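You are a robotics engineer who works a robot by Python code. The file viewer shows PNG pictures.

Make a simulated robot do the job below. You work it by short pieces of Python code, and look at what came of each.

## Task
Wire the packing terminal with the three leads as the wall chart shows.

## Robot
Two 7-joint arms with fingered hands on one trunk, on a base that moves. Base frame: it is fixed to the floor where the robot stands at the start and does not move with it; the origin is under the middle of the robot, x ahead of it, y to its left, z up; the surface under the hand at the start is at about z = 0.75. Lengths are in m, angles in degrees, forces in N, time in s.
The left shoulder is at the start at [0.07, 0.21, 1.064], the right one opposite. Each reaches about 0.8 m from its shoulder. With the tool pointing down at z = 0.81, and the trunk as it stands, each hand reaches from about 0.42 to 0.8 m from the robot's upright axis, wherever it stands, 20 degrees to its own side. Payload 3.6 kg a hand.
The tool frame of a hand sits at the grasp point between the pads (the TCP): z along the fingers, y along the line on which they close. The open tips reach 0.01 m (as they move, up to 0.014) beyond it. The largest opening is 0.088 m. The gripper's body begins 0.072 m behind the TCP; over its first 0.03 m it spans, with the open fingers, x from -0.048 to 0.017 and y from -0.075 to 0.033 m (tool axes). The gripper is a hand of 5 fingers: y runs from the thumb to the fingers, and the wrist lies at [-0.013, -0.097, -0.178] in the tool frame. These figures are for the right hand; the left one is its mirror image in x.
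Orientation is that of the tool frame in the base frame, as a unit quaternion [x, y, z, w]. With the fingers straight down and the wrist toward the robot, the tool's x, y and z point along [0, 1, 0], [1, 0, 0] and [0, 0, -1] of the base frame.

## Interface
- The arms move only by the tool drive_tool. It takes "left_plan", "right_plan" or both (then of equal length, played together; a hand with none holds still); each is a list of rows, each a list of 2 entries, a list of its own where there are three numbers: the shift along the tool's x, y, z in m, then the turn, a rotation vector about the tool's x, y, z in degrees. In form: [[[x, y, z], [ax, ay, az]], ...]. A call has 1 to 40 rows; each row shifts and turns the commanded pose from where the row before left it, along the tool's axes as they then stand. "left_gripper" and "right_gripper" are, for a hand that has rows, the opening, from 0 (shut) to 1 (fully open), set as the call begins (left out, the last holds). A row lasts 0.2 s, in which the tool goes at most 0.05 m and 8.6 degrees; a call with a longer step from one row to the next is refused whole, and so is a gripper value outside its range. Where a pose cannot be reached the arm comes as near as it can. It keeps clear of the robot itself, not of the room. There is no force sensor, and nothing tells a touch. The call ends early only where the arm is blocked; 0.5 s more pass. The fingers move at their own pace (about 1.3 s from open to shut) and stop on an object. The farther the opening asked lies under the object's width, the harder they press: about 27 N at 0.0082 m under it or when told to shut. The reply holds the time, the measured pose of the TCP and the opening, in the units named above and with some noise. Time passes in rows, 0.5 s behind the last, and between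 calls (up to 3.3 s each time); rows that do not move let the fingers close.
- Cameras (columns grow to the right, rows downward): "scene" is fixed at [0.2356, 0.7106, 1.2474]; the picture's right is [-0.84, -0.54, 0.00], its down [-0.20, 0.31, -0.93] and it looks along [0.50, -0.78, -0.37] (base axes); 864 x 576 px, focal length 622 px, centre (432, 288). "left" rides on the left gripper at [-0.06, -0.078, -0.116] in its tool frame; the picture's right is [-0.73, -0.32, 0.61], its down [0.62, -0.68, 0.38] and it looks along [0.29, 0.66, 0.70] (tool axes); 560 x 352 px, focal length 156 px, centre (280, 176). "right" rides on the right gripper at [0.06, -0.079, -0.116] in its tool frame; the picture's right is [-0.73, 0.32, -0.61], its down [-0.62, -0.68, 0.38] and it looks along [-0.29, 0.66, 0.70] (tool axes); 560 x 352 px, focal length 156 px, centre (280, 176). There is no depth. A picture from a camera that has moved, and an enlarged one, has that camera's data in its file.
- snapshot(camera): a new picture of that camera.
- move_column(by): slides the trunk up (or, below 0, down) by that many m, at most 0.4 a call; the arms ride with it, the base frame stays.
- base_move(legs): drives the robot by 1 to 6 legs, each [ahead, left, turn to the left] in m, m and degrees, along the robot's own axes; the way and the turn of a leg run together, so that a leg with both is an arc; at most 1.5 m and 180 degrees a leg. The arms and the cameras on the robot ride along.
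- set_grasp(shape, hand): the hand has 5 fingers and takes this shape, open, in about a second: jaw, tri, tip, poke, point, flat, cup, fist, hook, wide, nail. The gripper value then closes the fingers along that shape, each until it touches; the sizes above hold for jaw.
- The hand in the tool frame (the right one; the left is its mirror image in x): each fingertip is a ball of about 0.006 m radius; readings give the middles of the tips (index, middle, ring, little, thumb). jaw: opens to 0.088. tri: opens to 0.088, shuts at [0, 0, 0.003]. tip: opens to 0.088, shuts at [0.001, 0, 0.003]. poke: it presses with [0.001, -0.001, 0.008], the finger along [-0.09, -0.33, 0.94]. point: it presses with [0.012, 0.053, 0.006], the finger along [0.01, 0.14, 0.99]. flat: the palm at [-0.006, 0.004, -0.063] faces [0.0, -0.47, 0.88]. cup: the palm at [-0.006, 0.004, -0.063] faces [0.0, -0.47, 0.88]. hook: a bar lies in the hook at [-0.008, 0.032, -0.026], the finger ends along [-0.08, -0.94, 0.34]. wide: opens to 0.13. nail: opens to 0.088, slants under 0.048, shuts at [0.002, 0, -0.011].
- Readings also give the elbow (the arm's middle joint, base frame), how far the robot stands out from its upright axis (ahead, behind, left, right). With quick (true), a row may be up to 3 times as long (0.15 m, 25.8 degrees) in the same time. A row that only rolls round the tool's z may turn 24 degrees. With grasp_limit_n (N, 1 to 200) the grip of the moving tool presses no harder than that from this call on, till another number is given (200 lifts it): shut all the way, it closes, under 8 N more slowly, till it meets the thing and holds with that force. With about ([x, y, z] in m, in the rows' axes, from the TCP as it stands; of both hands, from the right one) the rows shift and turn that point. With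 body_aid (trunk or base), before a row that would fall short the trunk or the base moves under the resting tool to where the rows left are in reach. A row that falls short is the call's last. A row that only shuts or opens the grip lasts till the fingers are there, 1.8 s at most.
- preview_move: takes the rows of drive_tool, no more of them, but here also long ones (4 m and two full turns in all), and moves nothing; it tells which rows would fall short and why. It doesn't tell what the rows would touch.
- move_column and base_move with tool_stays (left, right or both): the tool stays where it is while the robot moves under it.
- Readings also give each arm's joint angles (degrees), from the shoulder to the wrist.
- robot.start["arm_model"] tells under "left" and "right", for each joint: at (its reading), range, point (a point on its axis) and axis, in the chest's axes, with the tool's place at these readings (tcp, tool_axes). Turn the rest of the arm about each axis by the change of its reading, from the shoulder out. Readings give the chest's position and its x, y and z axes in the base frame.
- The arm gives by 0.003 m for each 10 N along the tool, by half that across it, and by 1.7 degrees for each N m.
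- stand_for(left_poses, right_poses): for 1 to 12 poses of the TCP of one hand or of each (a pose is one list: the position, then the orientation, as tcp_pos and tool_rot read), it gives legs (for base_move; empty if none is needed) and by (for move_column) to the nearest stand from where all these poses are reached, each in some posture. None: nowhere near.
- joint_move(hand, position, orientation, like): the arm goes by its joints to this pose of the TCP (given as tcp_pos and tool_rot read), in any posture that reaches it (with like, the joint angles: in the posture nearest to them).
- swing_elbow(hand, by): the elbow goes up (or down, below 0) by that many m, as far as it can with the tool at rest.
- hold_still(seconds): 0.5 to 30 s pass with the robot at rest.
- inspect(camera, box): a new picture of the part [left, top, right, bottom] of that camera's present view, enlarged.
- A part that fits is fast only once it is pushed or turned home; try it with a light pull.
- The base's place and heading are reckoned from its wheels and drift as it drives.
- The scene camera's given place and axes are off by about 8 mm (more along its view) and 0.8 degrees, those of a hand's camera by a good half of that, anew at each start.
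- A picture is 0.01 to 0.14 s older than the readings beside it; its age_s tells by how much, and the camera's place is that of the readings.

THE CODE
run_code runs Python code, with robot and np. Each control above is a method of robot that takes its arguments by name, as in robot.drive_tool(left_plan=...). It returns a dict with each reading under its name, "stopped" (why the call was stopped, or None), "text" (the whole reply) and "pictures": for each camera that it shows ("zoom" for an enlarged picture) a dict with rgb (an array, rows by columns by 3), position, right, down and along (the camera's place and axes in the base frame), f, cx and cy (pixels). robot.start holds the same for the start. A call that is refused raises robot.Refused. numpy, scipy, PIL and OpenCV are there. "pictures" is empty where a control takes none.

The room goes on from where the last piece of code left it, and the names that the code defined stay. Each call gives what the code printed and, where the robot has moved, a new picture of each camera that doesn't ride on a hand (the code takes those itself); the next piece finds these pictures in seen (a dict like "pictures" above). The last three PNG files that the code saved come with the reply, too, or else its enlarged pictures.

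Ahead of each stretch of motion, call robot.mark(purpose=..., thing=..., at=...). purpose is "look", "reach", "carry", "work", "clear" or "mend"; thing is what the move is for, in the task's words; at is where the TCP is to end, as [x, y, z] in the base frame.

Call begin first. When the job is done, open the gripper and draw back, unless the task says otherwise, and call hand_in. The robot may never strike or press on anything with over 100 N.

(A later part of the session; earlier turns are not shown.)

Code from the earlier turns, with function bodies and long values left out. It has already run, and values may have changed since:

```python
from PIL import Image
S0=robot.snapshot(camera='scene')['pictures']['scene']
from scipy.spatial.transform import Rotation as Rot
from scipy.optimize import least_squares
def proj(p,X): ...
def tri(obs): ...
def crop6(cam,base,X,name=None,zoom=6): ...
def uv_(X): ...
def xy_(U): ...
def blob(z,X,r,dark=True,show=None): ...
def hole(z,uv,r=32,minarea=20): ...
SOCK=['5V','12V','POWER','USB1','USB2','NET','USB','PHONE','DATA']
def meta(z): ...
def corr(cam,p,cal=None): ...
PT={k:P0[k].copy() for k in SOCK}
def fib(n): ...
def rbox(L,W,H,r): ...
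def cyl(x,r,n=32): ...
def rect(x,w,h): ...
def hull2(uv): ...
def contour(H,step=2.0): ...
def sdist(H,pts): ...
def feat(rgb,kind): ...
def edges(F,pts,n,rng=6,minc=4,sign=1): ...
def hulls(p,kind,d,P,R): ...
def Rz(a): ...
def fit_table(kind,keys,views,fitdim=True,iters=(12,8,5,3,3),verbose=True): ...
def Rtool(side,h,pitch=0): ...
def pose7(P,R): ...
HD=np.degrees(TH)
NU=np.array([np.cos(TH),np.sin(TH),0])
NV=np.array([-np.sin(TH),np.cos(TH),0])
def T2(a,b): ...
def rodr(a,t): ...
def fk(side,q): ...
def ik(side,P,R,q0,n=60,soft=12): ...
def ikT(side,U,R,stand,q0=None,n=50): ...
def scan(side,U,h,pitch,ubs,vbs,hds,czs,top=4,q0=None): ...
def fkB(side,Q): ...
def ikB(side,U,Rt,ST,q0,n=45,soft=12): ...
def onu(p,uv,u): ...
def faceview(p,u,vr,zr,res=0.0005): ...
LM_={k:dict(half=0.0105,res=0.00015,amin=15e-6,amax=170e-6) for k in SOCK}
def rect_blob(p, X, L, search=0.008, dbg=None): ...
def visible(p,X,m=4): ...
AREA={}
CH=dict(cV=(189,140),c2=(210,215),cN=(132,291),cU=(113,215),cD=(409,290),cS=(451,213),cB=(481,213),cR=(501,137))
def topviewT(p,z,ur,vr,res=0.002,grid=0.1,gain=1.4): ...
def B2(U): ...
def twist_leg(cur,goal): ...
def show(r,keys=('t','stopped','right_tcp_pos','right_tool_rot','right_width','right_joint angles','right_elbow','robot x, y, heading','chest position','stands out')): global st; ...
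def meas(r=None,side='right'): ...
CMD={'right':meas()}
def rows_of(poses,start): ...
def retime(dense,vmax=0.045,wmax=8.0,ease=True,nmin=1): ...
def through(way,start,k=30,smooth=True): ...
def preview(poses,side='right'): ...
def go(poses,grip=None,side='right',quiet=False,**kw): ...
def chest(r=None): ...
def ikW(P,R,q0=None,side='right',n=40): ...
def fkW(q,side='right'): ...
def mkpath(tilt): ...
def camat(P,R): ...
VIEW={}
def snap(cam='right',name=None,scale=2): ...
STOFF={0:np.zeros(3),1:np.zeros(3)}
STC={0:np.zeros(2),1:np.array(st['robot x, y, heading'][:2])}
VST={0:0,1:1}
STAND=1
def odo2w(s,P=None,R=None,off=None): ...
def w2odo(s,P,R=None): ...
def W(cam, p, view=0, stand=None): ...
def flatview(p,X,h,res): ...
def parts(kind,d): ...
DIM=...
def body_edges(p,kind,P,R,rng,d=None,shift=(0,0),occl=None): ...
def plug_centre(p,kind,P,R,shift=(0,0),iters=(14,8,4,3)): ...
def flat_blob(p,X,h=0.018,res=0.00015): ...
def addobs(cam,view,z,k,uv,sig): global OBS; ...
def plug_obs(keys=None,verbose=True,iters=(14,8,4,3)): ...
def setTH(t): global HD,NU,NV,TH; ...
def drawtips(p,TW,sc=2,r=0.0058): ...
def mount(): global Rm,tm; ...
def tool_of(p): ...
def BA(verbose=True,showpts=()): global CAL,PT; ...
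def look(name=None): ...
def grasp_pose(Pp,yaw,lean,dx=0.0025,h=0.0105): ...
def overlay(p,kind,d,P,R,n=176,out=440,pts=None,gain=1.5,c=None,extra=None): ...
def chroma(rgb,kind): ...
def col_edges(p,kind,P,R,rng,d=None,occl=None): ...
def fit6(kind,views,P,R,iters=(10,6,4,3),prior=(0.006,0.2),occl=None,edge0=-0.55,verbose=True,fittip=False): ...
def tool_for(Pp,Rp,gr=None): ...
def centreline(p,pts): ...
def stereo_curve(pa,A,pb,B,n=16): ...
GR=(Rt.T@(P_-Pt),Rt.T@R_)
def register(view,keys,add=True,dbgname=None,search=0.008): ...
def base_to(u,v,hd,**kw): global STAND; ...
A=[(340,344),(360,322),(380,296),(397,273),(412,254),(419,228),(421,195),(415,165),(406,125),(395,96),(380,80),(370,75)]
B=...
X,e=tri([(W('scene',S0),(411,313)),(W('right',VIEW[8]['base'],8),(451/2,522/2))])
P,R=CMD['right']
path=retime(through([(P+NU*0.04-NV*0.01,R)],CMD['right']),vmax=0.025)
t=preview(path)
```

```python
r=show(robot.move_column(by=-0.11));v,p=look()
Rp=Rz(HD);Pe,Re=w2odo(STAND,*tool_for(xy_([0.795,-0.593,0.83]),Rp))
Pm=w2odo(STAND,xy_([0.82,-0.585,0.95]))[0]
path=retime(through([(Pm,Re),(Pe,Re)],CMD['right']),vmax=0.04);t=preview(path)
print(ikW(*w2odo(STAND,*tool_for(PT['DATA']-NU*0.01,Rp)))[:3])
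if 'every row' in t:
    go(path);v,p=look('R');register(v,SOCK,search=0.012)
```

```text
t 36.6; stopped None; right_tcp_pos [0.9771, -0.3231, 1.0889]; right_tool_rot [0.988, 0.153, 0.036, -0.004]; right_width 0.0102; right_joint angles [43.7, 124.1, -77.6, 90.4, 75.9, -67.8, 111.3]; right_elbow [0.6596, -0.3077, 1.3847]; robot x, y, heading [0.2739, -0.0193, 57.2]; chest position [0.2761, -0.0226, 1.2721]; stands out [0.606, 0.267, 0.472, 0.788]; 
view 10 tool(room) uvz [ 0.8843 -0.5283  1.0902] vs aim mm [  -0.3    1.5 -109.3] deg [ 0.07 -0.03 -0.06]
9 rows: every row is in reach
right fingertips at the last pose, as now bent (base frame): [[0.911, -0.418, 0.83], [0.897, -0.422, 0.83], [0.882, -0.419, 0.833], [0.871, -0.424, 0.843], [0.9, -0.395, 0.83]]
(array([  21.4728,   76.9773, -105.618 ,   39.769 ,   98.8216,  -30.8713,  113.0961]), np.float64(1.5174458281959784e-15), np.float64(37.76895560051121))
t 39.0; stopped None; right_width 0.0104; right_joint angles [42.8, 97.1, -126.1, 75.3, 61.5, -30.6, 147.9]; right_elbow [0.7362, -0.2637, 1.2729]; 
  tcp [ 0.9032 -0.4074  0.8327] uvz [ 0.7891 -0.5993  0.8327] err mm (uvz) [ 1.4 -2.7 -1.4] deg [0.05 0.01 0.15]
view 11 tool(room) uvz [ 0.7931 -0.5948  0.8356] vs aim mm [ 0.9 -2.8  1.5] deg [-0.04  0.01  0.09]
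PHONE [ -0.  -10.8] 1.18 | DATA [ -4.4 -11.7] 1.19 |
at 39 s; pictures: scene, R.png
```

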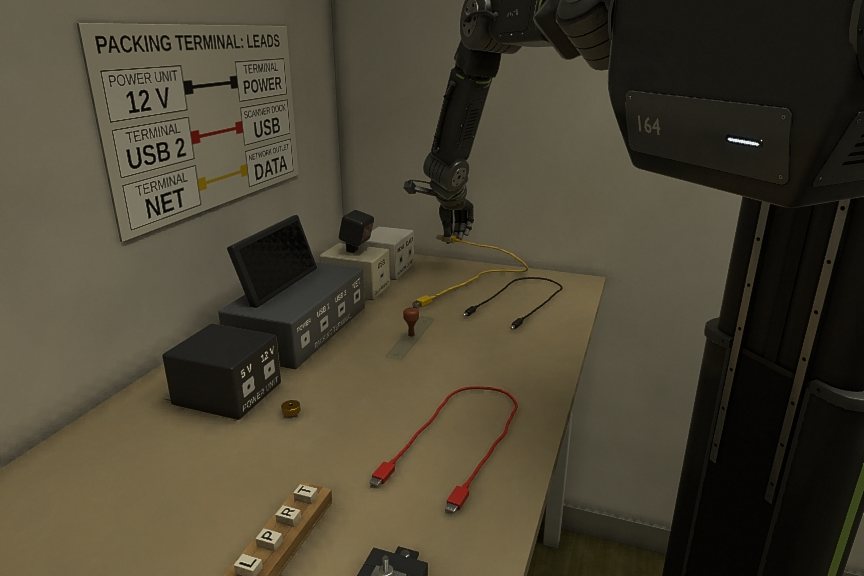

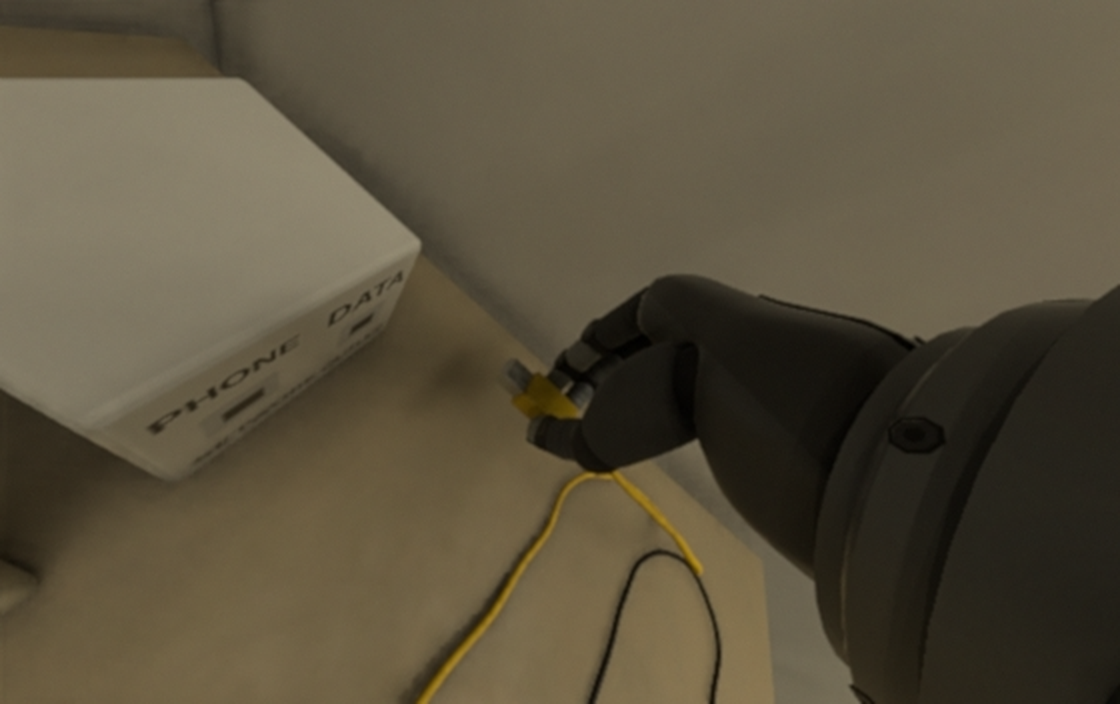

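```python
def register(view,keys,add=True,search=0.008,tol=0.13):
    base=VIEW[view]['base'];out={};dbg=[]
    for k in keys:
        pw=W('right',base,view)
        if not visible(pw,PT[k]): continue
        d=np.linalg.norm(PT[k]-pw['position']);zoom=int(np.clip(d/0.05,2,6)) if k in CH else 6
        z=crop6('right',pw,PT[k],zoom=zoom);uv=rect_blob(W('right',z,view),PT[k],LM_[k],search=search,dbg=dbg)
        if uv is None: print(k,None,end=' | ');continue
        ok=abs(dbg[-1][2]/AREA[k]-0.97)<tol
        print(k,np.round((onu(W('right',z,view),uv,PT[k]@NU)-PT[k])@np.array([NV,[0,0,1]]).T*1000,1),round(dbg[-1][2]/AREA[k],2),end=' | ')
        if ok:
            out[k]=uv
            if add: addobs('right',view,z,k,uv,0.7)
    print();return out
register(11,SOCK,search=0.012,tol=0.3);BA(verbose=False);register(11,SOCK);s=BA(showpts=['DATA'])
def inhand(kind,view,scene=True,name='a.png',iters=(12,8,5,3),gain=2.0,**kw):
    global GR
    base=VIEW[view]['base'];Pt,Rt=odo2w(VST[view],*tool_of(base));P_=Pt+Rt@GR[0];R_=Rt@GR[1]
    z1=crop6('right',W('right',base,view),P_+R_[:,0]*0.006);z2=crop6('scene',W('scene',S0),P_);vs=[W('right',z1,view),W('scene',z2)]
    P_,R_,data=fit6(kind,vs if scene else vs[:1],P_,R_,iters=iters,**kw);GR=(Rt.T@(P_-Pt),Rt.T@R_)
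    tip=P_+R_[:,0]*(DIM[kind][0]/2+DIM[kind][4])
    print('in tool mm',np.round(GR[0]*1000,2),'plug uvz',uv_(P_),'tip',uv_(tip),'roll,pitch,yaw',np.round(Rot.from_matrix(Rz(-HD)@R_).as_euler('xyz',degrees=True),1))
    data=data+[(vs[1],None)]*(2-len(data))
    Image.fromarray(np.hstack([overlay(p,kind,DIM[kind],P_,R_,n=n,out=640,pts=e,gain=gain) for (p,e),n in zip(data,(320,200))])).save(name)
    return P_,R_
print(GR[0]*1000);P_,R_=inhand('y',11)
```

```text
PHONE [ -0.  -10.8] 1.18 | DATA [ -4.4 -11.7] 1.19 | 
PHONE [ 0. -0.] 1.02 | DATA [ 0. -0.] 1.01 | 
scene [ -4.   -2.5 -12.1] [-0.63  0.08  0.08] sd [1.8 1.  1.5] [0.05 0.08 0.08]
left [ 0.3 -1.9 -4. ] [-0.33  0.2   0.07] sd [1.2 1.  0.8] [0.1  0.09 0.07]
right [2.4 2.  3.6] [ 0.18 -0.36  0.21] sd [0.4 0.4 0.4] [0.07 0.06 0.05]
TH 12.937624495351042 rms 0.1463159519957678 [] tips [-0.3 -0.1 -1.  -0.4 -0.1 -0.8]
stands {0: [0.0, 0.0, 0.0], 1: [2.67, 4.6, 0.07], 2: [2.79, 4.65, 0.07], 3: [5.04, 0.1, 0.35]}
views {('right', 3): [-0.05, 0.05, -0.05, -0.01, 0.0, -0.0], ('right', 7): [0.09, -0.13, -0.04, 0.03, 0.01, 0.01], ('right', 11): [-0.01, 0.01, 0.01, -0.0, -0.0, -0.0]}
DATA [ 1.0001 -0.3792  0.7911] [ 0.8898 -0.5935  0.7911] sd [1.1 0.9 0.6]
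[2.5539 1.0439 4.1781]
fit [-0.04 -0.78 -0.34] [-0.4 -4.   0.6] tip [12.   8.5] med 0.18 [(151, 47), (71, 0)] sd [0.07 0.11 0.13] [1.  0.3 0.2]
in tool mm [2.45 1.8  4.54] plug uvz [ 0.7993 -0.5989  0.8311] tip [ 0.8272 -0.5984  0.8331] roll,pitch,yaw [-0.5 -4.   0.9]
at 39 s; pictures: a.png
```

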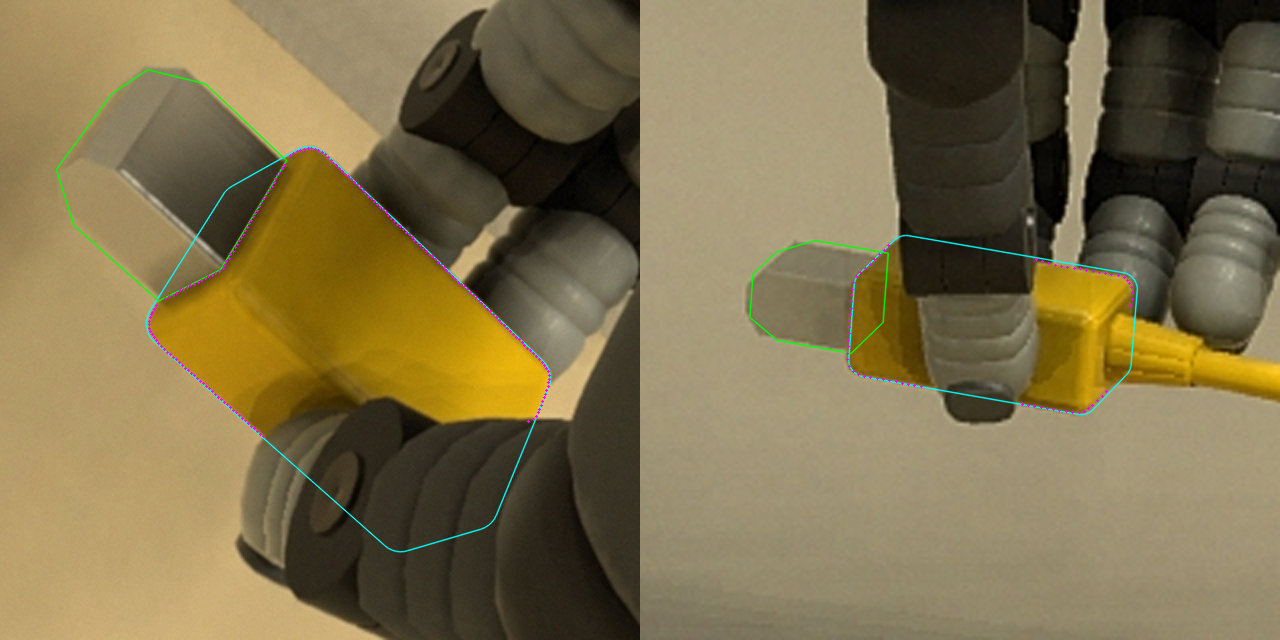

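```python
def plug_target(sock,kind,gap,dv=0,dz=0,rpy=(0,0,0)):
    Rp=Rz(HD)@Rot.from_euler('xyz',rpy,degrees=True).as_matrix()
    tip=PT[sock]-NU*gap+NV*dv+[0,0,dz];Pp=tip-Rp[:,0]*(DIM[kind][0]/2+DIM[kind][4])
    return w2odo(STAND,*tool_for(Pp,Rp))
def report(sock,kind,P_,R_):
    tip=P_+R_[:,0]*(DIM[kind][0]/2+DIM[kind][4]);d=uv_(tip-PT[sock])*1000;print('tip - socket (u,v,z) mm',np.round(d,2));return d
Pe,Re=plug_target('DATA','y',0.005)
path=retime(through([(Pe-NU*0.018+[0,0,0.004],Re),(Pe,Re)],CMD['right']),vmax=0.018);t=preview(path)
if 'every row' in t:
    go(path);v,p=look('R');P_,R_=inhand('y',v);report('DATA','y',P_,R_)
```

```text
6 rows: every row is in reach
right fingertips at the last pose, as now bent (base frame): [[0.966, -0.4, 0.79], [0.952, -0.404, 0.79], [0.937, -0.401, 0.795], [0.927, -0.406, 0.805], [0.955, -0.378, 0.791]]
t 40.7; stopped None; right_width 0.0104; right_joint angles [35.5, 79.0, -125.6, 46.9, 103.1, -30.2, 114.4]; right_elbow [0.7563, -0.2097, 1.1924]; 
  tcp [ 0.9583 -0.388   0.7925] uvz [ 0.8471 -0.5927  0.7925] err mm (uvz) [ 0.7  1.6 -3.2] deg [-0.07  0.16 -0.23]
view 12 tool(room) uvz [ 0.8551 -0.5897  0.7941] vs aim mm [ 0.6  2.  -1.6] deg [ 0.02  0.11 -0.22]
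fit [0.17 0.49 0.87] [ 5.4  0.6 -0.5] tip [12.   8.5] med 0.21 [(149, 46), (68, 0)] sd [0.07 0.1  0.12] [0.7 0.3 0.2]
in tool mm [2.61 1.34 3.65] plug uvz [ 0.8576 -0.591   0.7904] tip [ 0.8855 -0.5913  0.79  ] roll,pitch,yaw [ 5.4  0.7 -0.6]
tip - socket (u,v,z) mm [-4.26  2.18 -1.09]
at 41 s; pictures: scene, R.png, a.png
```

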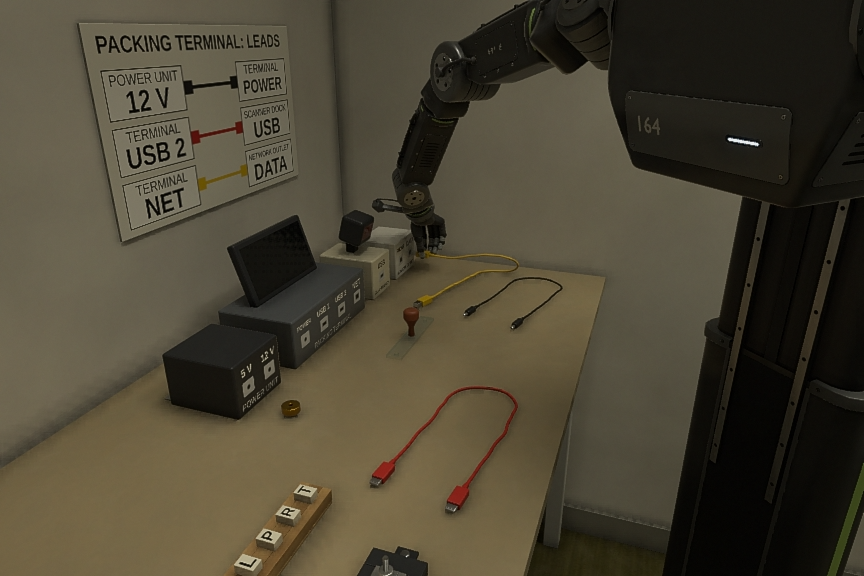

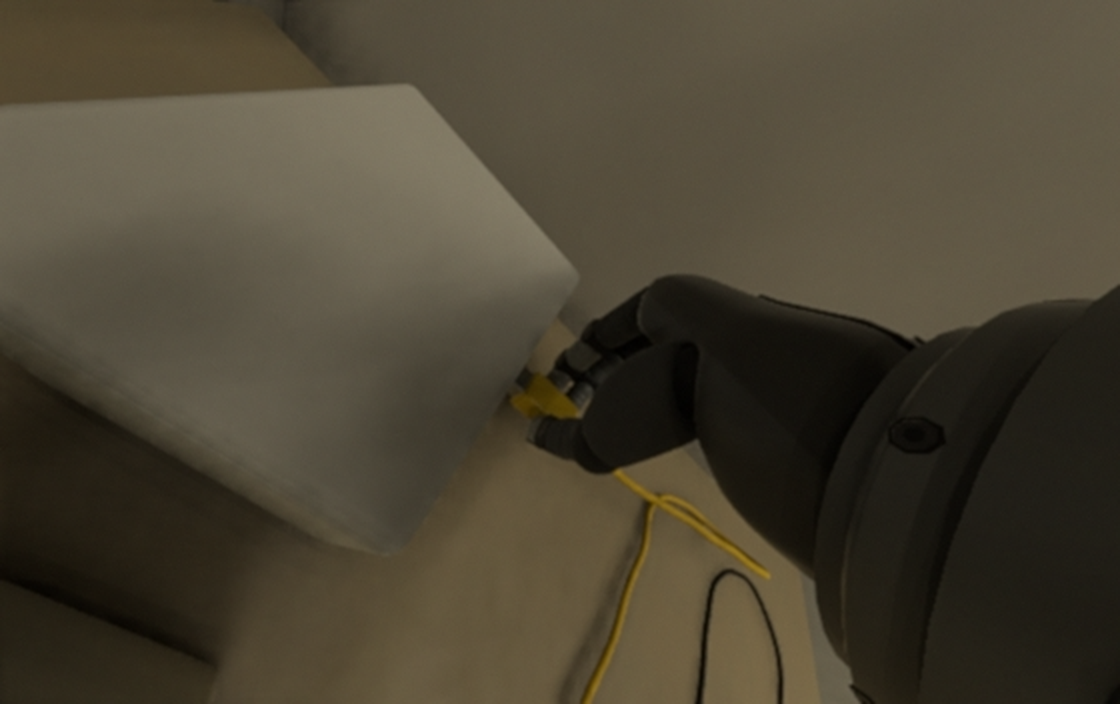

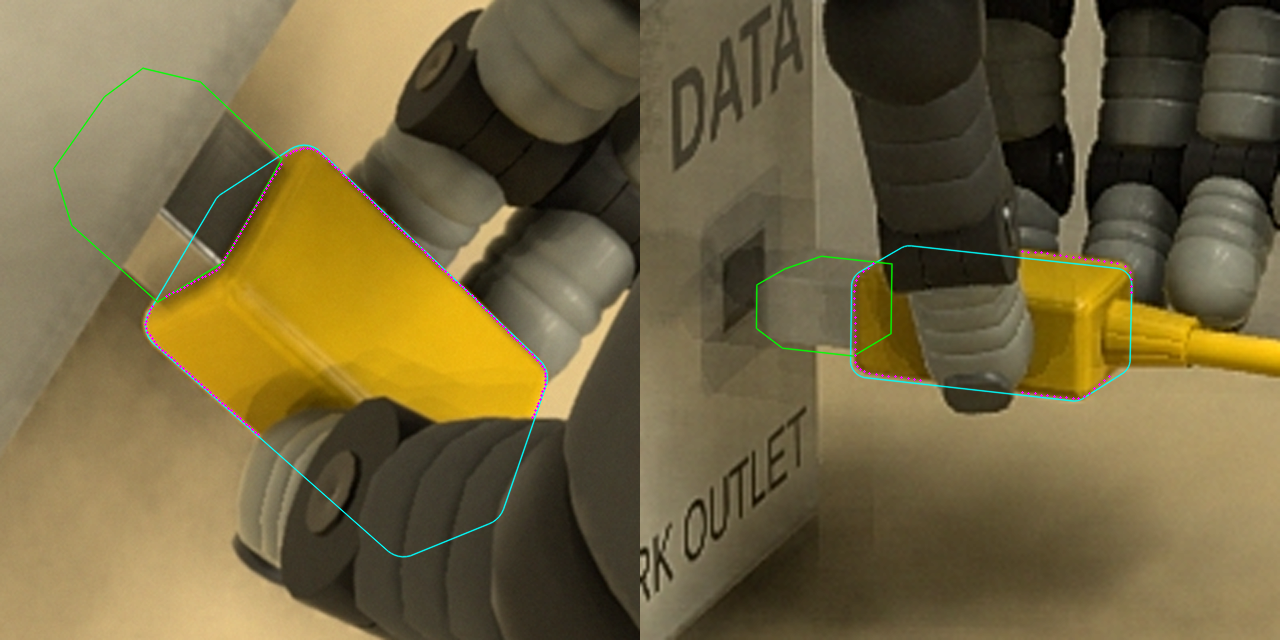

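```python
def fit6(kind,views,P,R,iters=(10,6,4,3),prior=(0.006,0.2),occl=None,edge0=-0.55,verbose=True,fittip=False,slack=None):
    # slack: allowed shift (m) of the first camera against the others
    x=np.zeros(11);d0=DIM[kind].copy();prior=np.concatenate([np.ones(3)*prior[0],np.ones(3)*prior[1],[0.002 if fittip else 1e-6]*2,[slack or 1e-7]*3])
    def pose(x,i=1): return P+R@x[:3]+(x[8:] if i==0 else 0),R@Rot.from_rotvec(x[3:6]).as_matrix()
    def dims(x): d=d0.copy();d[5:7]+=x[6:8];return d
    body=parts(kind,d0)[0]
    for rng in iters:
        data=[(p,*col_edges(p,kind,*pose(x,i),rng,d=dims(x),occl=None if occl is None else occl[i])) for i,p in enumerate(views)]
        def res(x):
            tip=parts(kind,dims(x))[1];r=[]
            for i,(p,e1,e2) in enumerate(data):
                P_,R_=pose(x,i)
                if len(e1): r.append(sdist(hull2(proj(p,body@R_.T+P_)),e1)-edge0)
                if len(e2): r.append(-sdist(hull2(proj(p,tip@R_.T+P_)),e2)-edge0)
            r=np.concatenate(r);c=max(0.5,rng/6);r=np.sign(r)*c*np.sqrt(np.log1p((r/c)**2))
            return np.concatenate([r,x/prior])
        s=least_squares(res,x,x_scale=[.001]*3+[.02]*3+[.001]*5);x=s.x
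    sd=np.sqrt(np.diag(np.linalg.inv(s.jac.T@s.jac)))
    if verbose: print('fit',np.round(x[:3]*1000,2),np.round(np.degrees(x[3:6]),1),'tip',np.round(dims(x)[5:7]*1000,2),'med',round(np.median(np.abs(s.fun)),2),[(len(a),len(b)) for p,a,b in data],'sd',np.round(sd[:3]*1000,2),np.round(np.degrees(sd[3:6]),1),'slack uvz',np.round(uv_(x[8:])*1000,2))
    fit6.slack=x[8:]
    return (*pose(x),[(p,np.vstack([a,b])) for p,a,b in data])
def inhand(kind,view,scene=True,name='a.png',iters=(12,8,5,3),gain=2.0,slack=0.0005,sock=None,**kw):
    global GR
    base=VIEW[view]['base'];Pt,Rt=odo2w(VST[view],*tool_of(base));P_=Pt+Rt@GR[0];R_=Rt@GR[1]
    z1=crop6('right',W('right',base,view),P_+R_[:,0]*0.006);z2=crop6('scene',W('scene',S0),P_);vs=[W('right',z1,view),W('scene',z2)];VIEW[view]['crops']=(z1,z2)
    P_,R_,data=fit6(kind,vs if scene else vs[:1],P_,R_,iters=iters,slack=slack if scene else None,**kw);GR=(Rt.T@(P_-Pt),Rt.T@R_)
    tip=P_+R_[:,0]*(DIM[kind][0]/2+DIM[kind][4])
    print('in tool mm',np.round(GR[0]*1000,2),'plug uvz',uv_(P_),'tip',uv_(tip),'roll,pitch,yaw',np.round(Rot.from_matrix(Rz(-HD)@R_).as_euler('xyz',degrees=True),1))
    data=data+[(vs[1],None)]*(2-len(data))
    Image.fromarray(np.hstack([overlay(p,kind,DIM[kind],P_+(fit6.slack if i==0 else 0),R_,n=n,out=640,pts=e,gain=gain) for i,((p,e),n) in enumerate(zip(data,(320,200)))])).save(name)
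    if sock: report(sock,kind,P_,R_)
    return P_,R_
P_,R_=inhand('y',12,scene=False,sock='DATA');P_,R_=inhand('y',12,sock='DATA')
```

```text
fit [-0.22 -0.57 -0.69] [-4.  -0.2  0.2] tip [12.   8.5] med 0.11 [(149, 46)] sd [0.09 0.17 0.19] [1.1 0.3 0.2] slack uvz [-0. -0. -0.]
in tool mm [2.38 1.81 4.41] plug uvz [ 0.8573 -0.5915  0.7896] tip [ 0.8853 -0.5917  0.7894] roll,pitch,yaw [ 1.4  0.5 -0.5]
tip - socket (u,v,z) mm [-4.5   1.77 -1.74]
fit [ 0.21 -0.19  1.08] [-0.5 -0.2  0.1] tip [12.   8.5] med 0.11 [(149, 46), (69, 0)] sd [0.19 0.46 0.17] [0.7 0.2 0.2] slack uvz [-0.15  0.3  -0.97]
in tool mm [2.53 2.07 3.33] plug uvz [ 0.8575 -0.5917  0.7907] tip [ 0.8855 -0.5919  0.7906] roll,pitch,yaw [ 0.9  0.3 -0.4]
tip - socket (u,v,z) mm [-4.28  1.6  -0.57]
at 41 s; pictures: a.png
```

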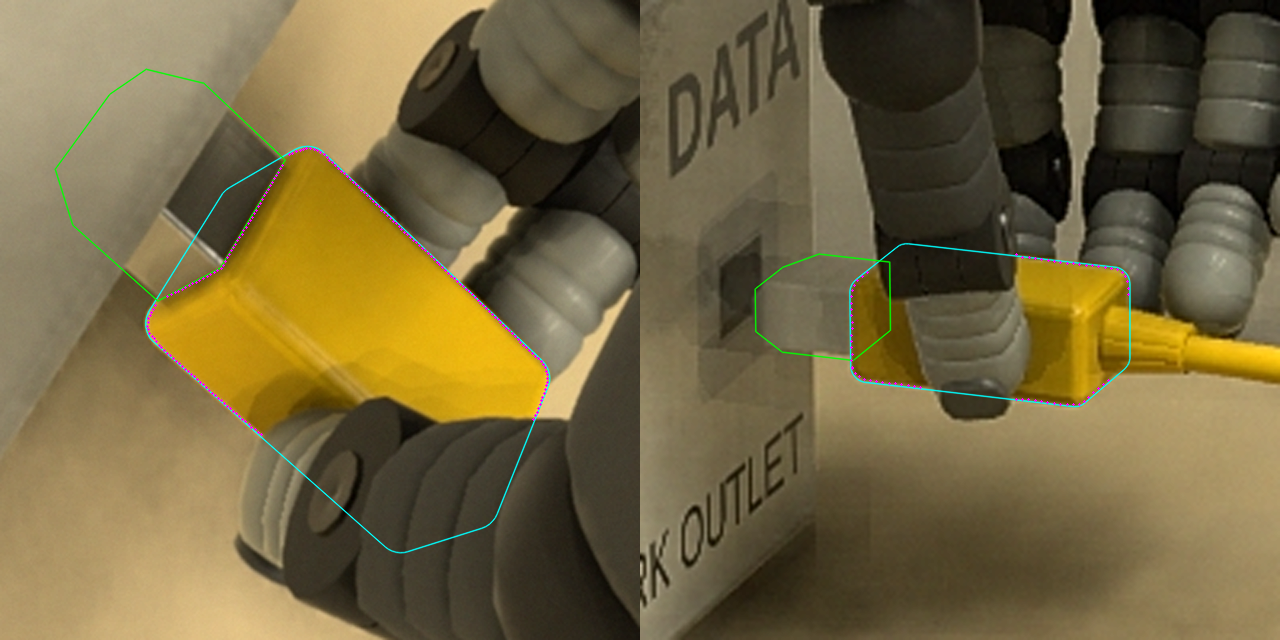

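```python
robot.mark(purpose='work',thing='yellow lead, push plug into DATA',at=[0.979,-0.384,0.794])
Pe,Re=plug_target('DATA','y',0.001)
P,R=CMD['right'];print(uv_(Pe-P)*1000)
go([(Pe-NU*0.002,Re),(Pe,Re)],quiet=True);v,p=look();P_,R_=inhand('y',v,sock='DATA')
```

```text
[ 3.2317 -1.7614  0.3554]
stopped None; 
  tcp [ 0.9606 -0.387   0.7939] uvz [ 0.8496 -0.5922  0.7939] err mm (uvz) [-0.6  1.8 -0.6] deg [0.05 0.04 0.23]
view 13 tool(room) uvz [ 0.8584 -0.5903  0.7938] vs aim mm [ 0.1  1.2 -0.7] deg [-0.02  0.03  0.17]
fit [-0.41 -0.03 -0.35] [-1.1  0.2  0.1] tip [12.   8.5] med 0.11 [(141, 46), (69, 0)] sd [0.19 0.46 0.18] [0.7 0.3 0.2] slack uvz [ 0.28  0.4  -0.8 ]
in tool mm [2.13 2.06 3.7 ] plug uvz [ 0.8605 -0.5923  0.7901] tip [ 0.8885 -0.5922  0.79  ] roll,pitch,yaw [-1.1  0.3  0.3]
tip - socket (u,v,z) mm [-1.29  1.27 -1.15]
at 41 s; pictures: scene, a.png
```

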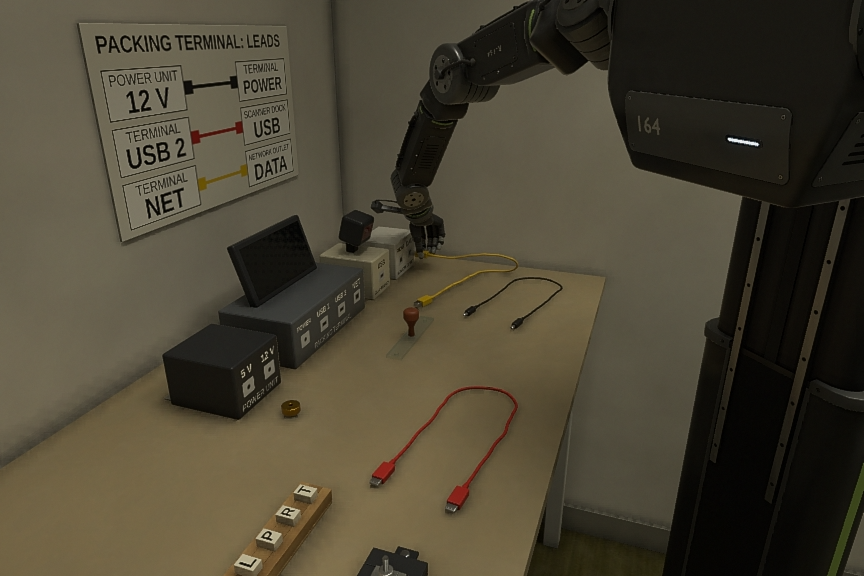

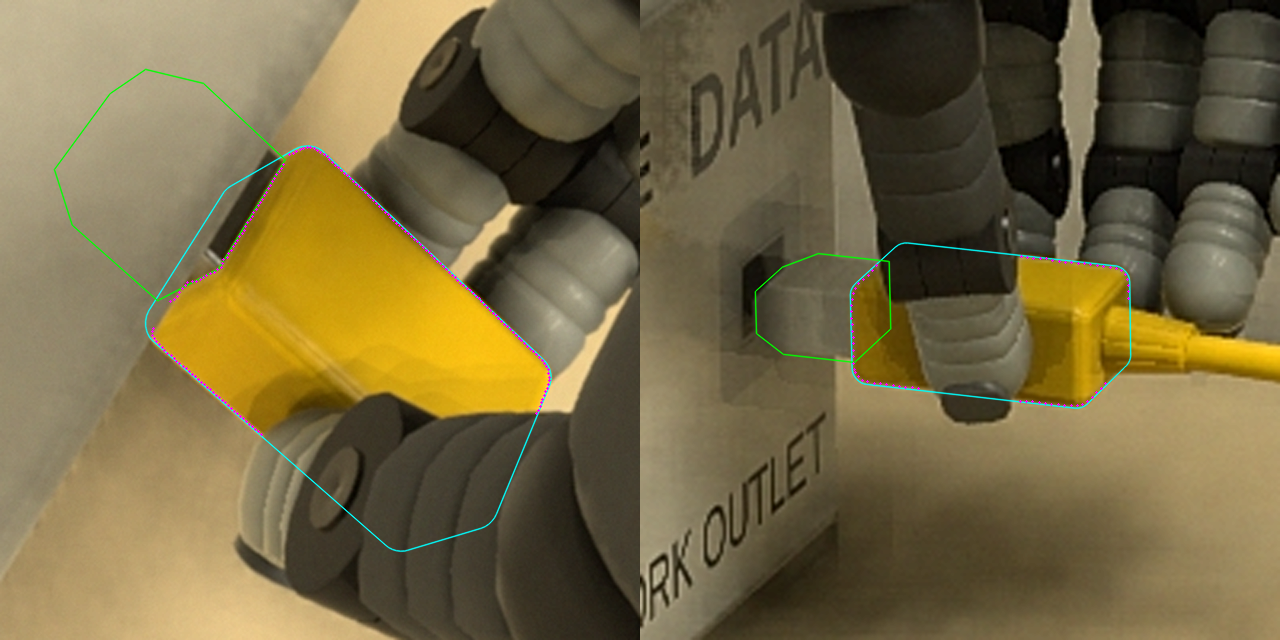

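```python
P,R=CMD['right'];d=-NV*0.0014+np.array([0,0,0.0014])
go([(P+d,R),(P+d+NU*0.0015,R),(P+d+NU*0.004,R),(P+d+NU*0.0065,R)],quiet=True);v,p=look();P_,R_=inhand('y',v,sock='DATA')
```

```text
stopped None; 
  tcp [ 0.9672 -0.3896  0.7958] uvz [ 0.8554 -0.5963  0.7958] err mm (uvz) [-1.4 -2.   0.6] deg [ 0.07  0.   -0.06]
view 14 tool(room) uvz [ 0.8627 -0.5931  0.7957] vs aim mm [-2.2 -1.5  0.5] deg [-0.1   0.01 -0.12]
fit [0.47 1.48 0.1 ] [-0.6  1.6  1.2] tip [12.   8.5] med 0.15 [(95, 0), (69, 0)] sd [0.2  0.48 0.2 ] [0.8 0.6 0.6] slack uvz [-0.66 -0.07 -0.46]
in tool mm [2.69 0.62 3.54] plug uvz [ 0.8653 -0.5937  0.7921] tip [ 0.8933 -0.593   0.7911] roll,pitch,yaw [-1.8  2.   1.3]
tip - socket (u,v,z) mm [ 3.46  0.44 -0.03]
at 43 s; pictures: scene, a.png
```

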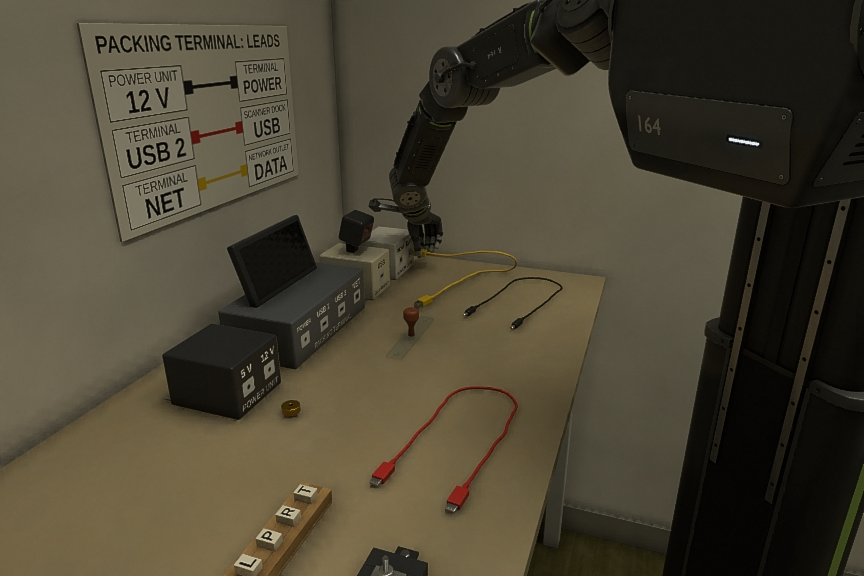

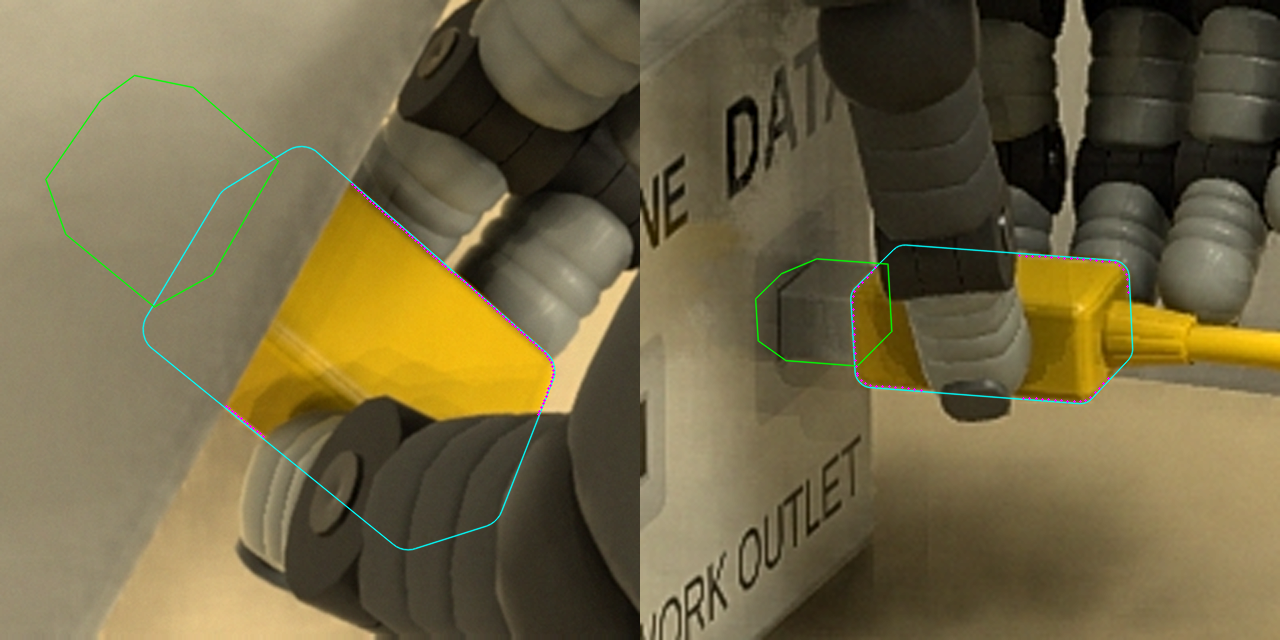

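```python
P,R=CMD['right'];d=NV*0.0003-np.array([0,0,0.0005])
go([(P+d+NU*x,R) for x in (0.003,0.006,0.009,0.0115)],quiet=True);print(st['right_fingertips']);v,p=look('R');P_,R_=inhand('y',v,sock='DATA')
```

```text
stopped None; 
  tcp [ 0.9752 -0.3875  0.7939] uvz [ 0.8637 -0.596   0.7939] err mm (uvz) [-2.4 -0.6 -1.3] deg [-0.1   0.33  0.17]
[[0.0036, 0.0132, 0.0038], [-0.0091, 0.0135, 0.0042], [-0.0228, 0.006, 0.0004], [-0.0354, 0.008, -0.0101], [-0.0026, -0.0119, 0.0038]]
view 15 tool(room) uvz [ 0.8723 -0.5935  0.7946] vs aim mm [-1.9 -0.8 -0.6] deg [0.04 0.24 0.12]
fit [-4.73 -0.23 -0.42] [ 0.8 -3.1  1.6] tip [12.   8.5] med 0.07 [(43, 0), (69, 0)] sd [0.22 0.58 0.24] [0.8 0.7 0.9] slack uvz [ 0.23  0.26 -0.39]
in tool mm [-2.04  0.64  4.01] plug uvz [ 0.8701 -0.5944  0.7907] tip [ 0.8981 -0.5929  0.7912] roll,pitch,yaw [-0.9 -0.9  3.2]
tip - socket (u,v,z) mm [8.28 0.56 0.02]
at 44 s; pictures: scene, R.png, a.png
```

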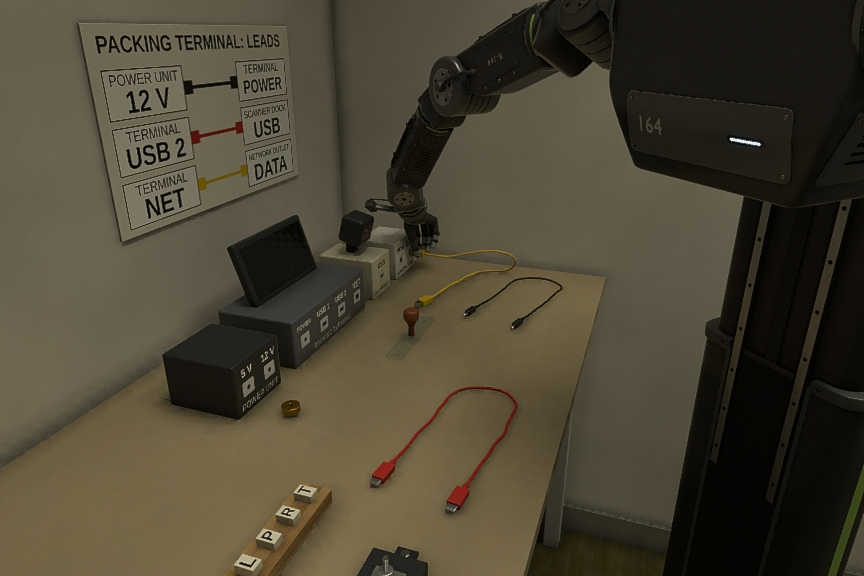

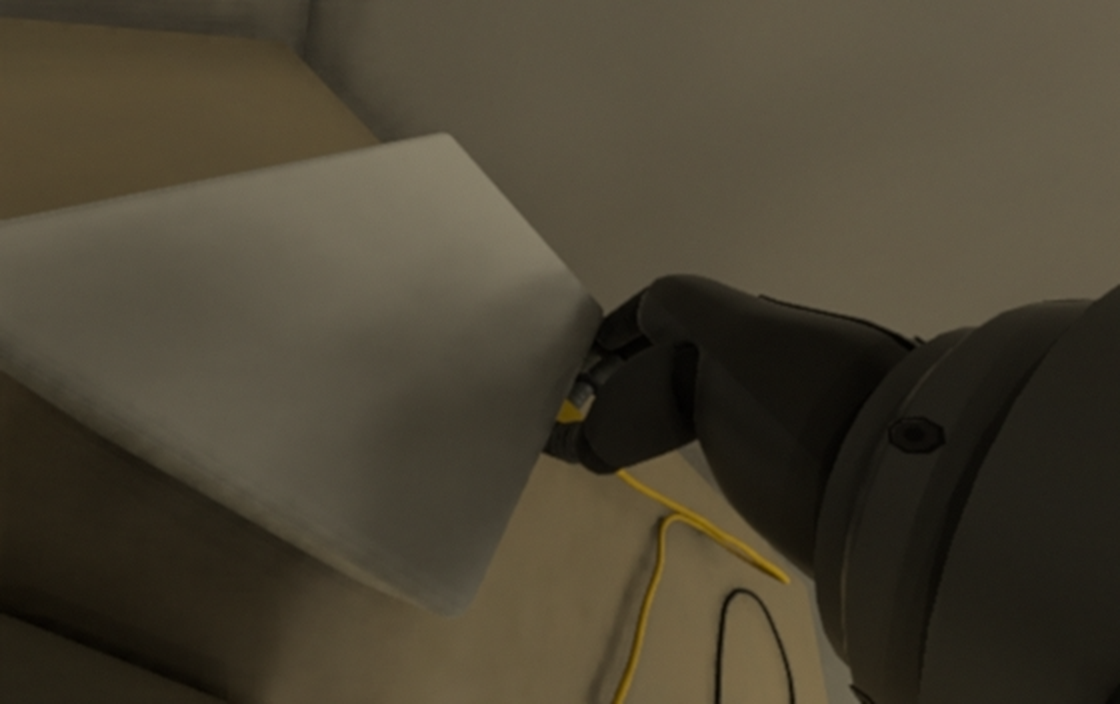

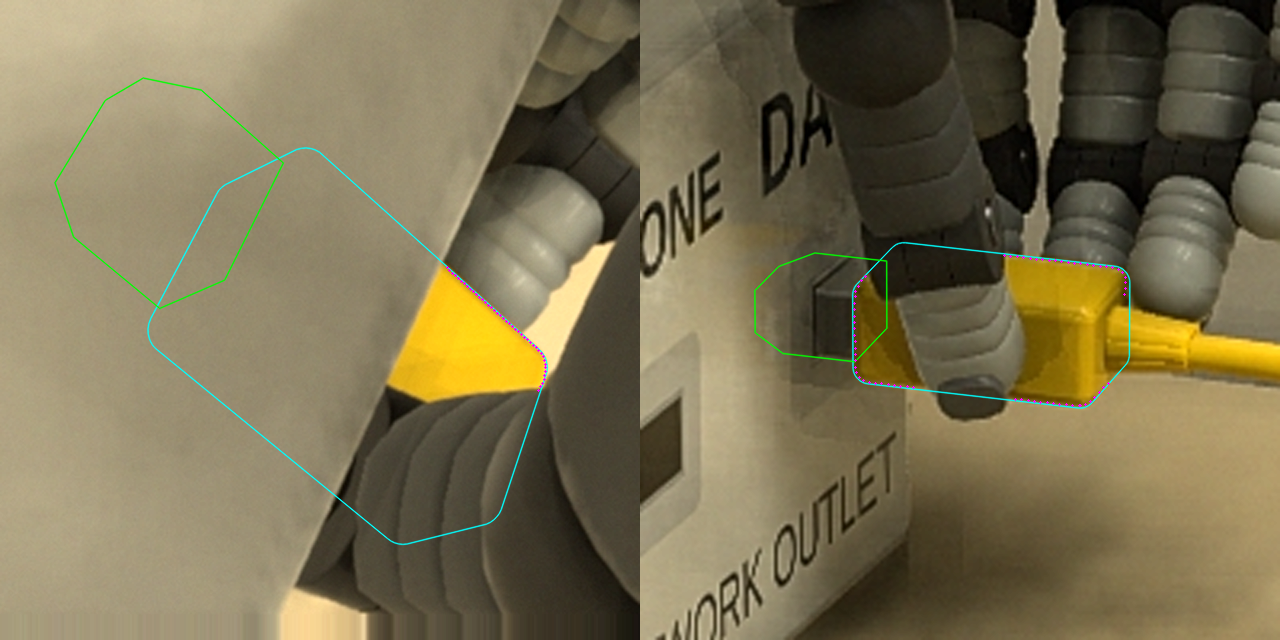

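```python
v,p=look();P_,R_=inhand('y',v,sock='DATA',name='b.png')
z=crop6('scene',W('scene',S0),PT['DATA']+[0,0,0.02]);Image.fromarray(np.clip(z['rgb'][100:480,280:760]*2.0,0,255).astype(np.uint8)).resize((1200,950),Image.LANCZOS).save('a.png')
z=crop6('right',W('right',p,v),odo2w(STAND,*tool_of(p))[0]+[0,0,0.03]-NV*0.02,zoom=4);Image.fromarray(np.clip(z['rgb']*2.5,0,255).astype(np.uint8)).resize((1120,704),Image.LANCZOS).save('c.png')
```

```text
view 16 tool(room) uvz [ 0.8723 -0.5935  0.7946] vs aim mm [0. 0. 0.] deg [0. 0. 0.]
fit [ 0.01 -0.02 -0.  ] [ 0.   0.1 -0.1] tip [12.   8.5] med 0.07 [(43, 0), (69, 0)] sd [0.2  0.58 0.24] [0.8 0.7 0.9] slack uvz [ 0.25  0.26 -0.4 ]
in tool mm [-2.03  0.65  4.02] plug uvz [ 0.8701 -0.5945  0.7907] tip [ 0.8981 -0.593   0.7911] roll,pitch,yaw [-0.9 -0.8  3. ]
tip - socket (u,v,z) mm [ 8.29  0.47 -0.01]
at 44 s; pictures: b.png, a.png, c.png
```

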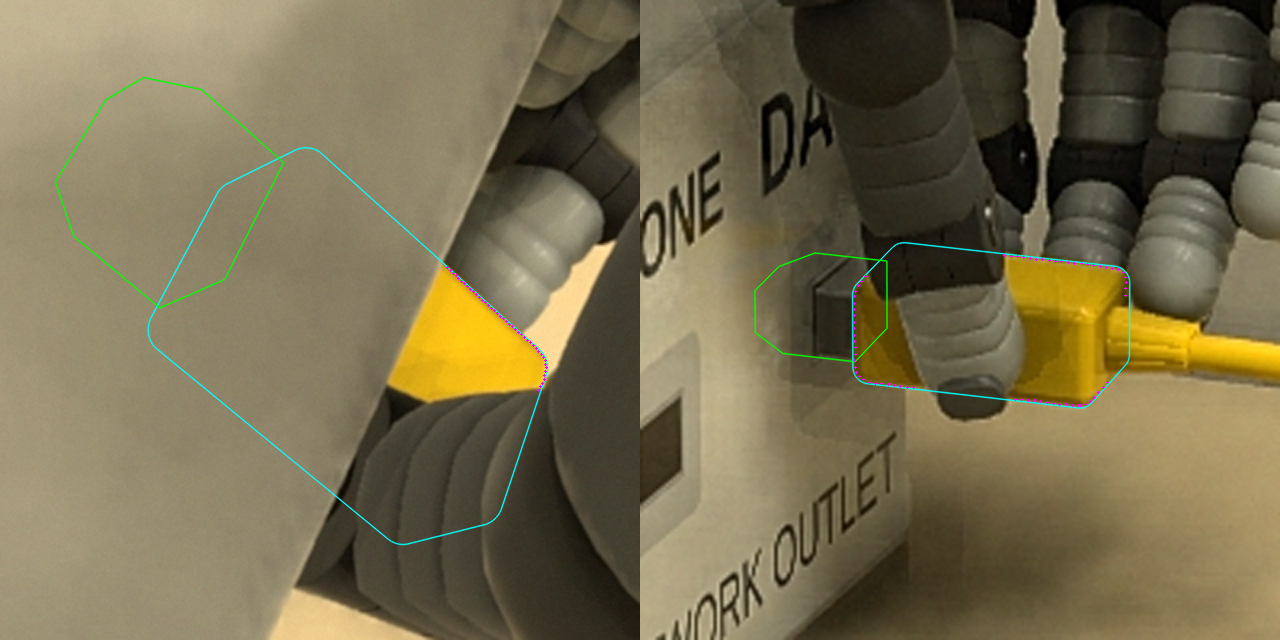

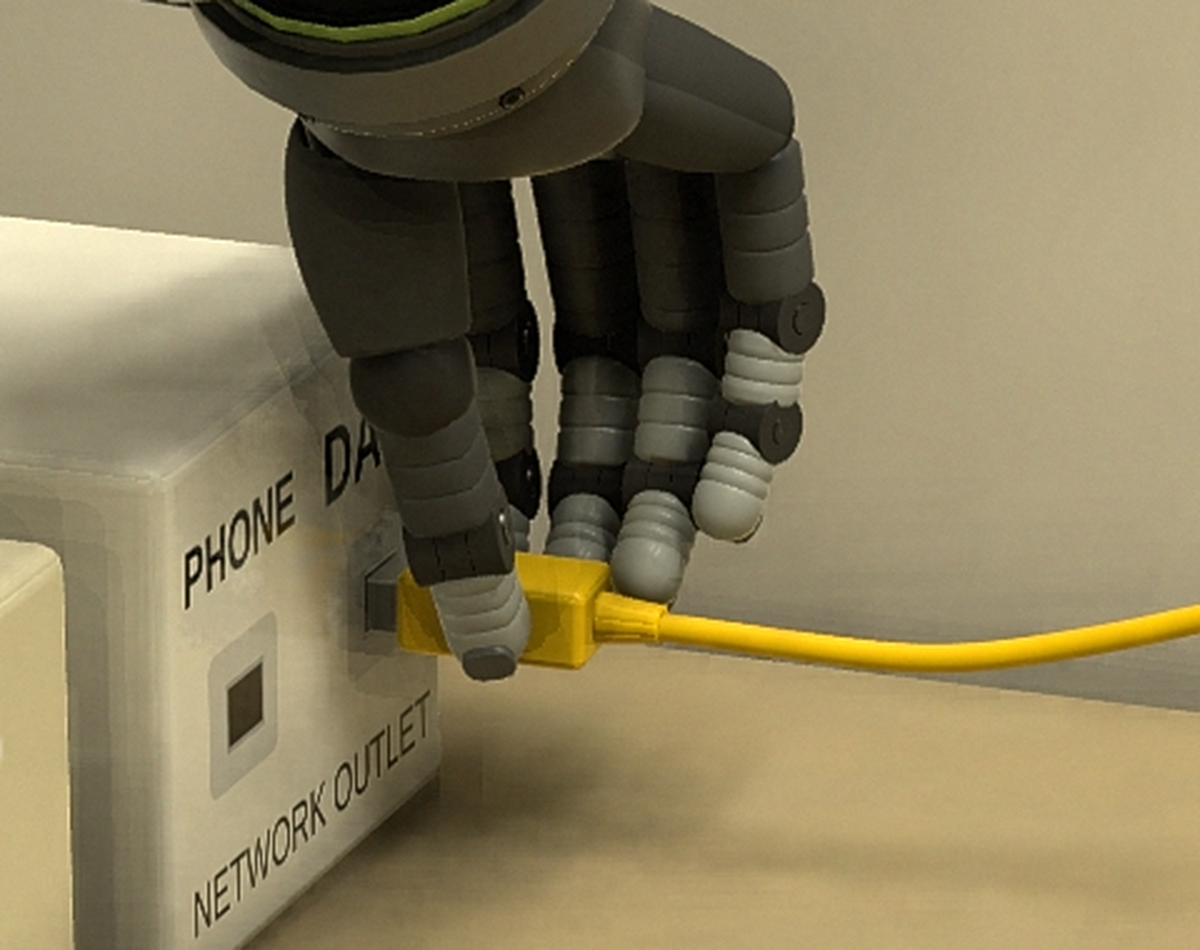

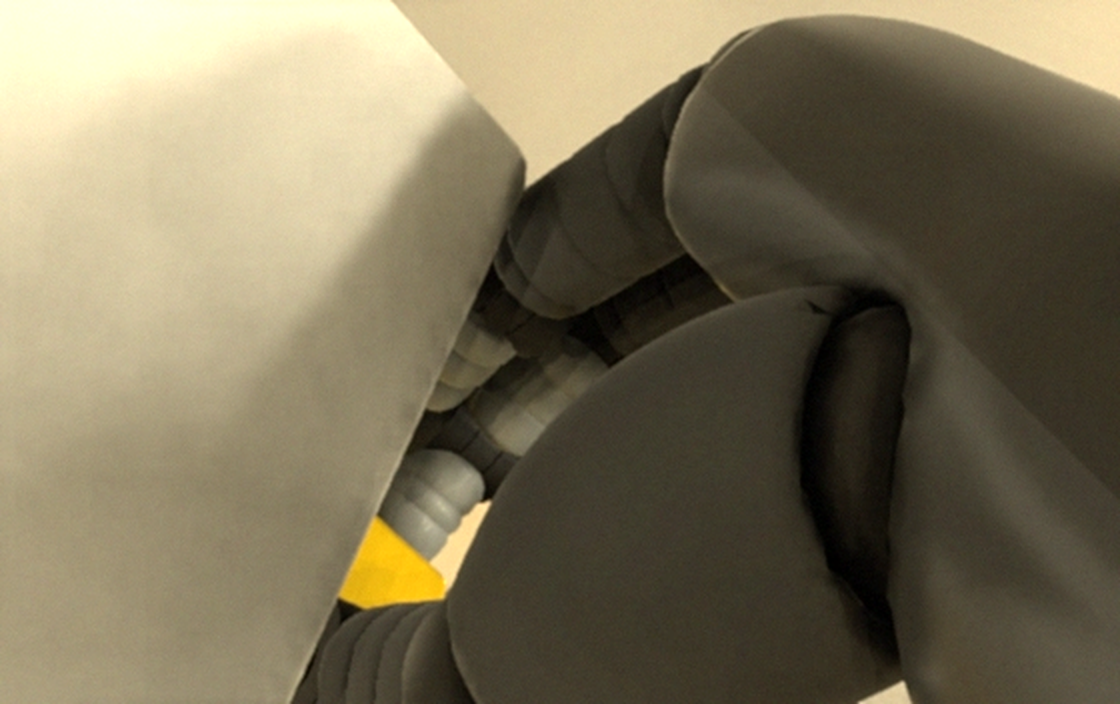

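```python
def step_pose(P,R,adv=0,left=0,up=0,lean=0,yaw=0,pivot=(-0.002,0,0.004)):
    Q=Rz(yaw)@Rot.from_rotvec(-NV*np.radians(lean)).as_matrix();c=P+R@np.array(pivot)
    return c+Q@(P-c)+NU*adv+NV*left+[0,0,up],Q@R
P,R=CMD['right']
path=[step_pose(P,R,a,l,0.0003*f,5*f,-3*f) for a,l,f in ((0.001,0.0005,0.6),(0.0035,0.001,1),(0.006,0.001,1))]
print(uv_(path[-1][1][:,2]))
go(path,quiet=True);print(st['right_fingertips']);v,p=look();P_,R_=inhand('y',v,sock='DATA')
```

```text
[ 0.0367 -0.047  -0.9982]
stopped None; 
  tcp [ 0.9813 -0.385   0.7962] uvz [ 0.8702 -0.5949  0.7962] err mm (uvz) [0.3 0.4 1.1] deg [-0.13 -0.39 -0.19]
[[0.0055, 0.0123, 0.0038], [-0.0104, 0.0129, 0.0045], [-0.024, 0.0064, -0.0001], [-0.0354, 0.008, -0.0101], [-0.0017, -0.0129, 0.0033]]
view 17 tool(room) uvz [ 0.8774 -0.5931  0.7954] vs aim mm [-0.6 -0.6  0.3] deg [-0.19 -0.43 -0.24]
fit [-3.11  1.52 -0.04] [0.6 4.6 1. ] tip [12.   8.5] med 0.06 [(32, 0), (63, 0)] sd [0.37 0.92 0.42] [0.8 0.9 1.3] slack uvz [ 0.    0.02 -0.02]
in tool mm [-5.1  -0.93  4.22] plug uvz [ 0.8725 -0.5925  0.7909] tip [ 0.9004 -0.5922  0.7917] roll,pitch,yaw [-0.8 -1.7  0.7]
tip - socket (u,v,z) mm [10.63  1.31  0.62]
at 45 s; pictures: scene, a.png
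```

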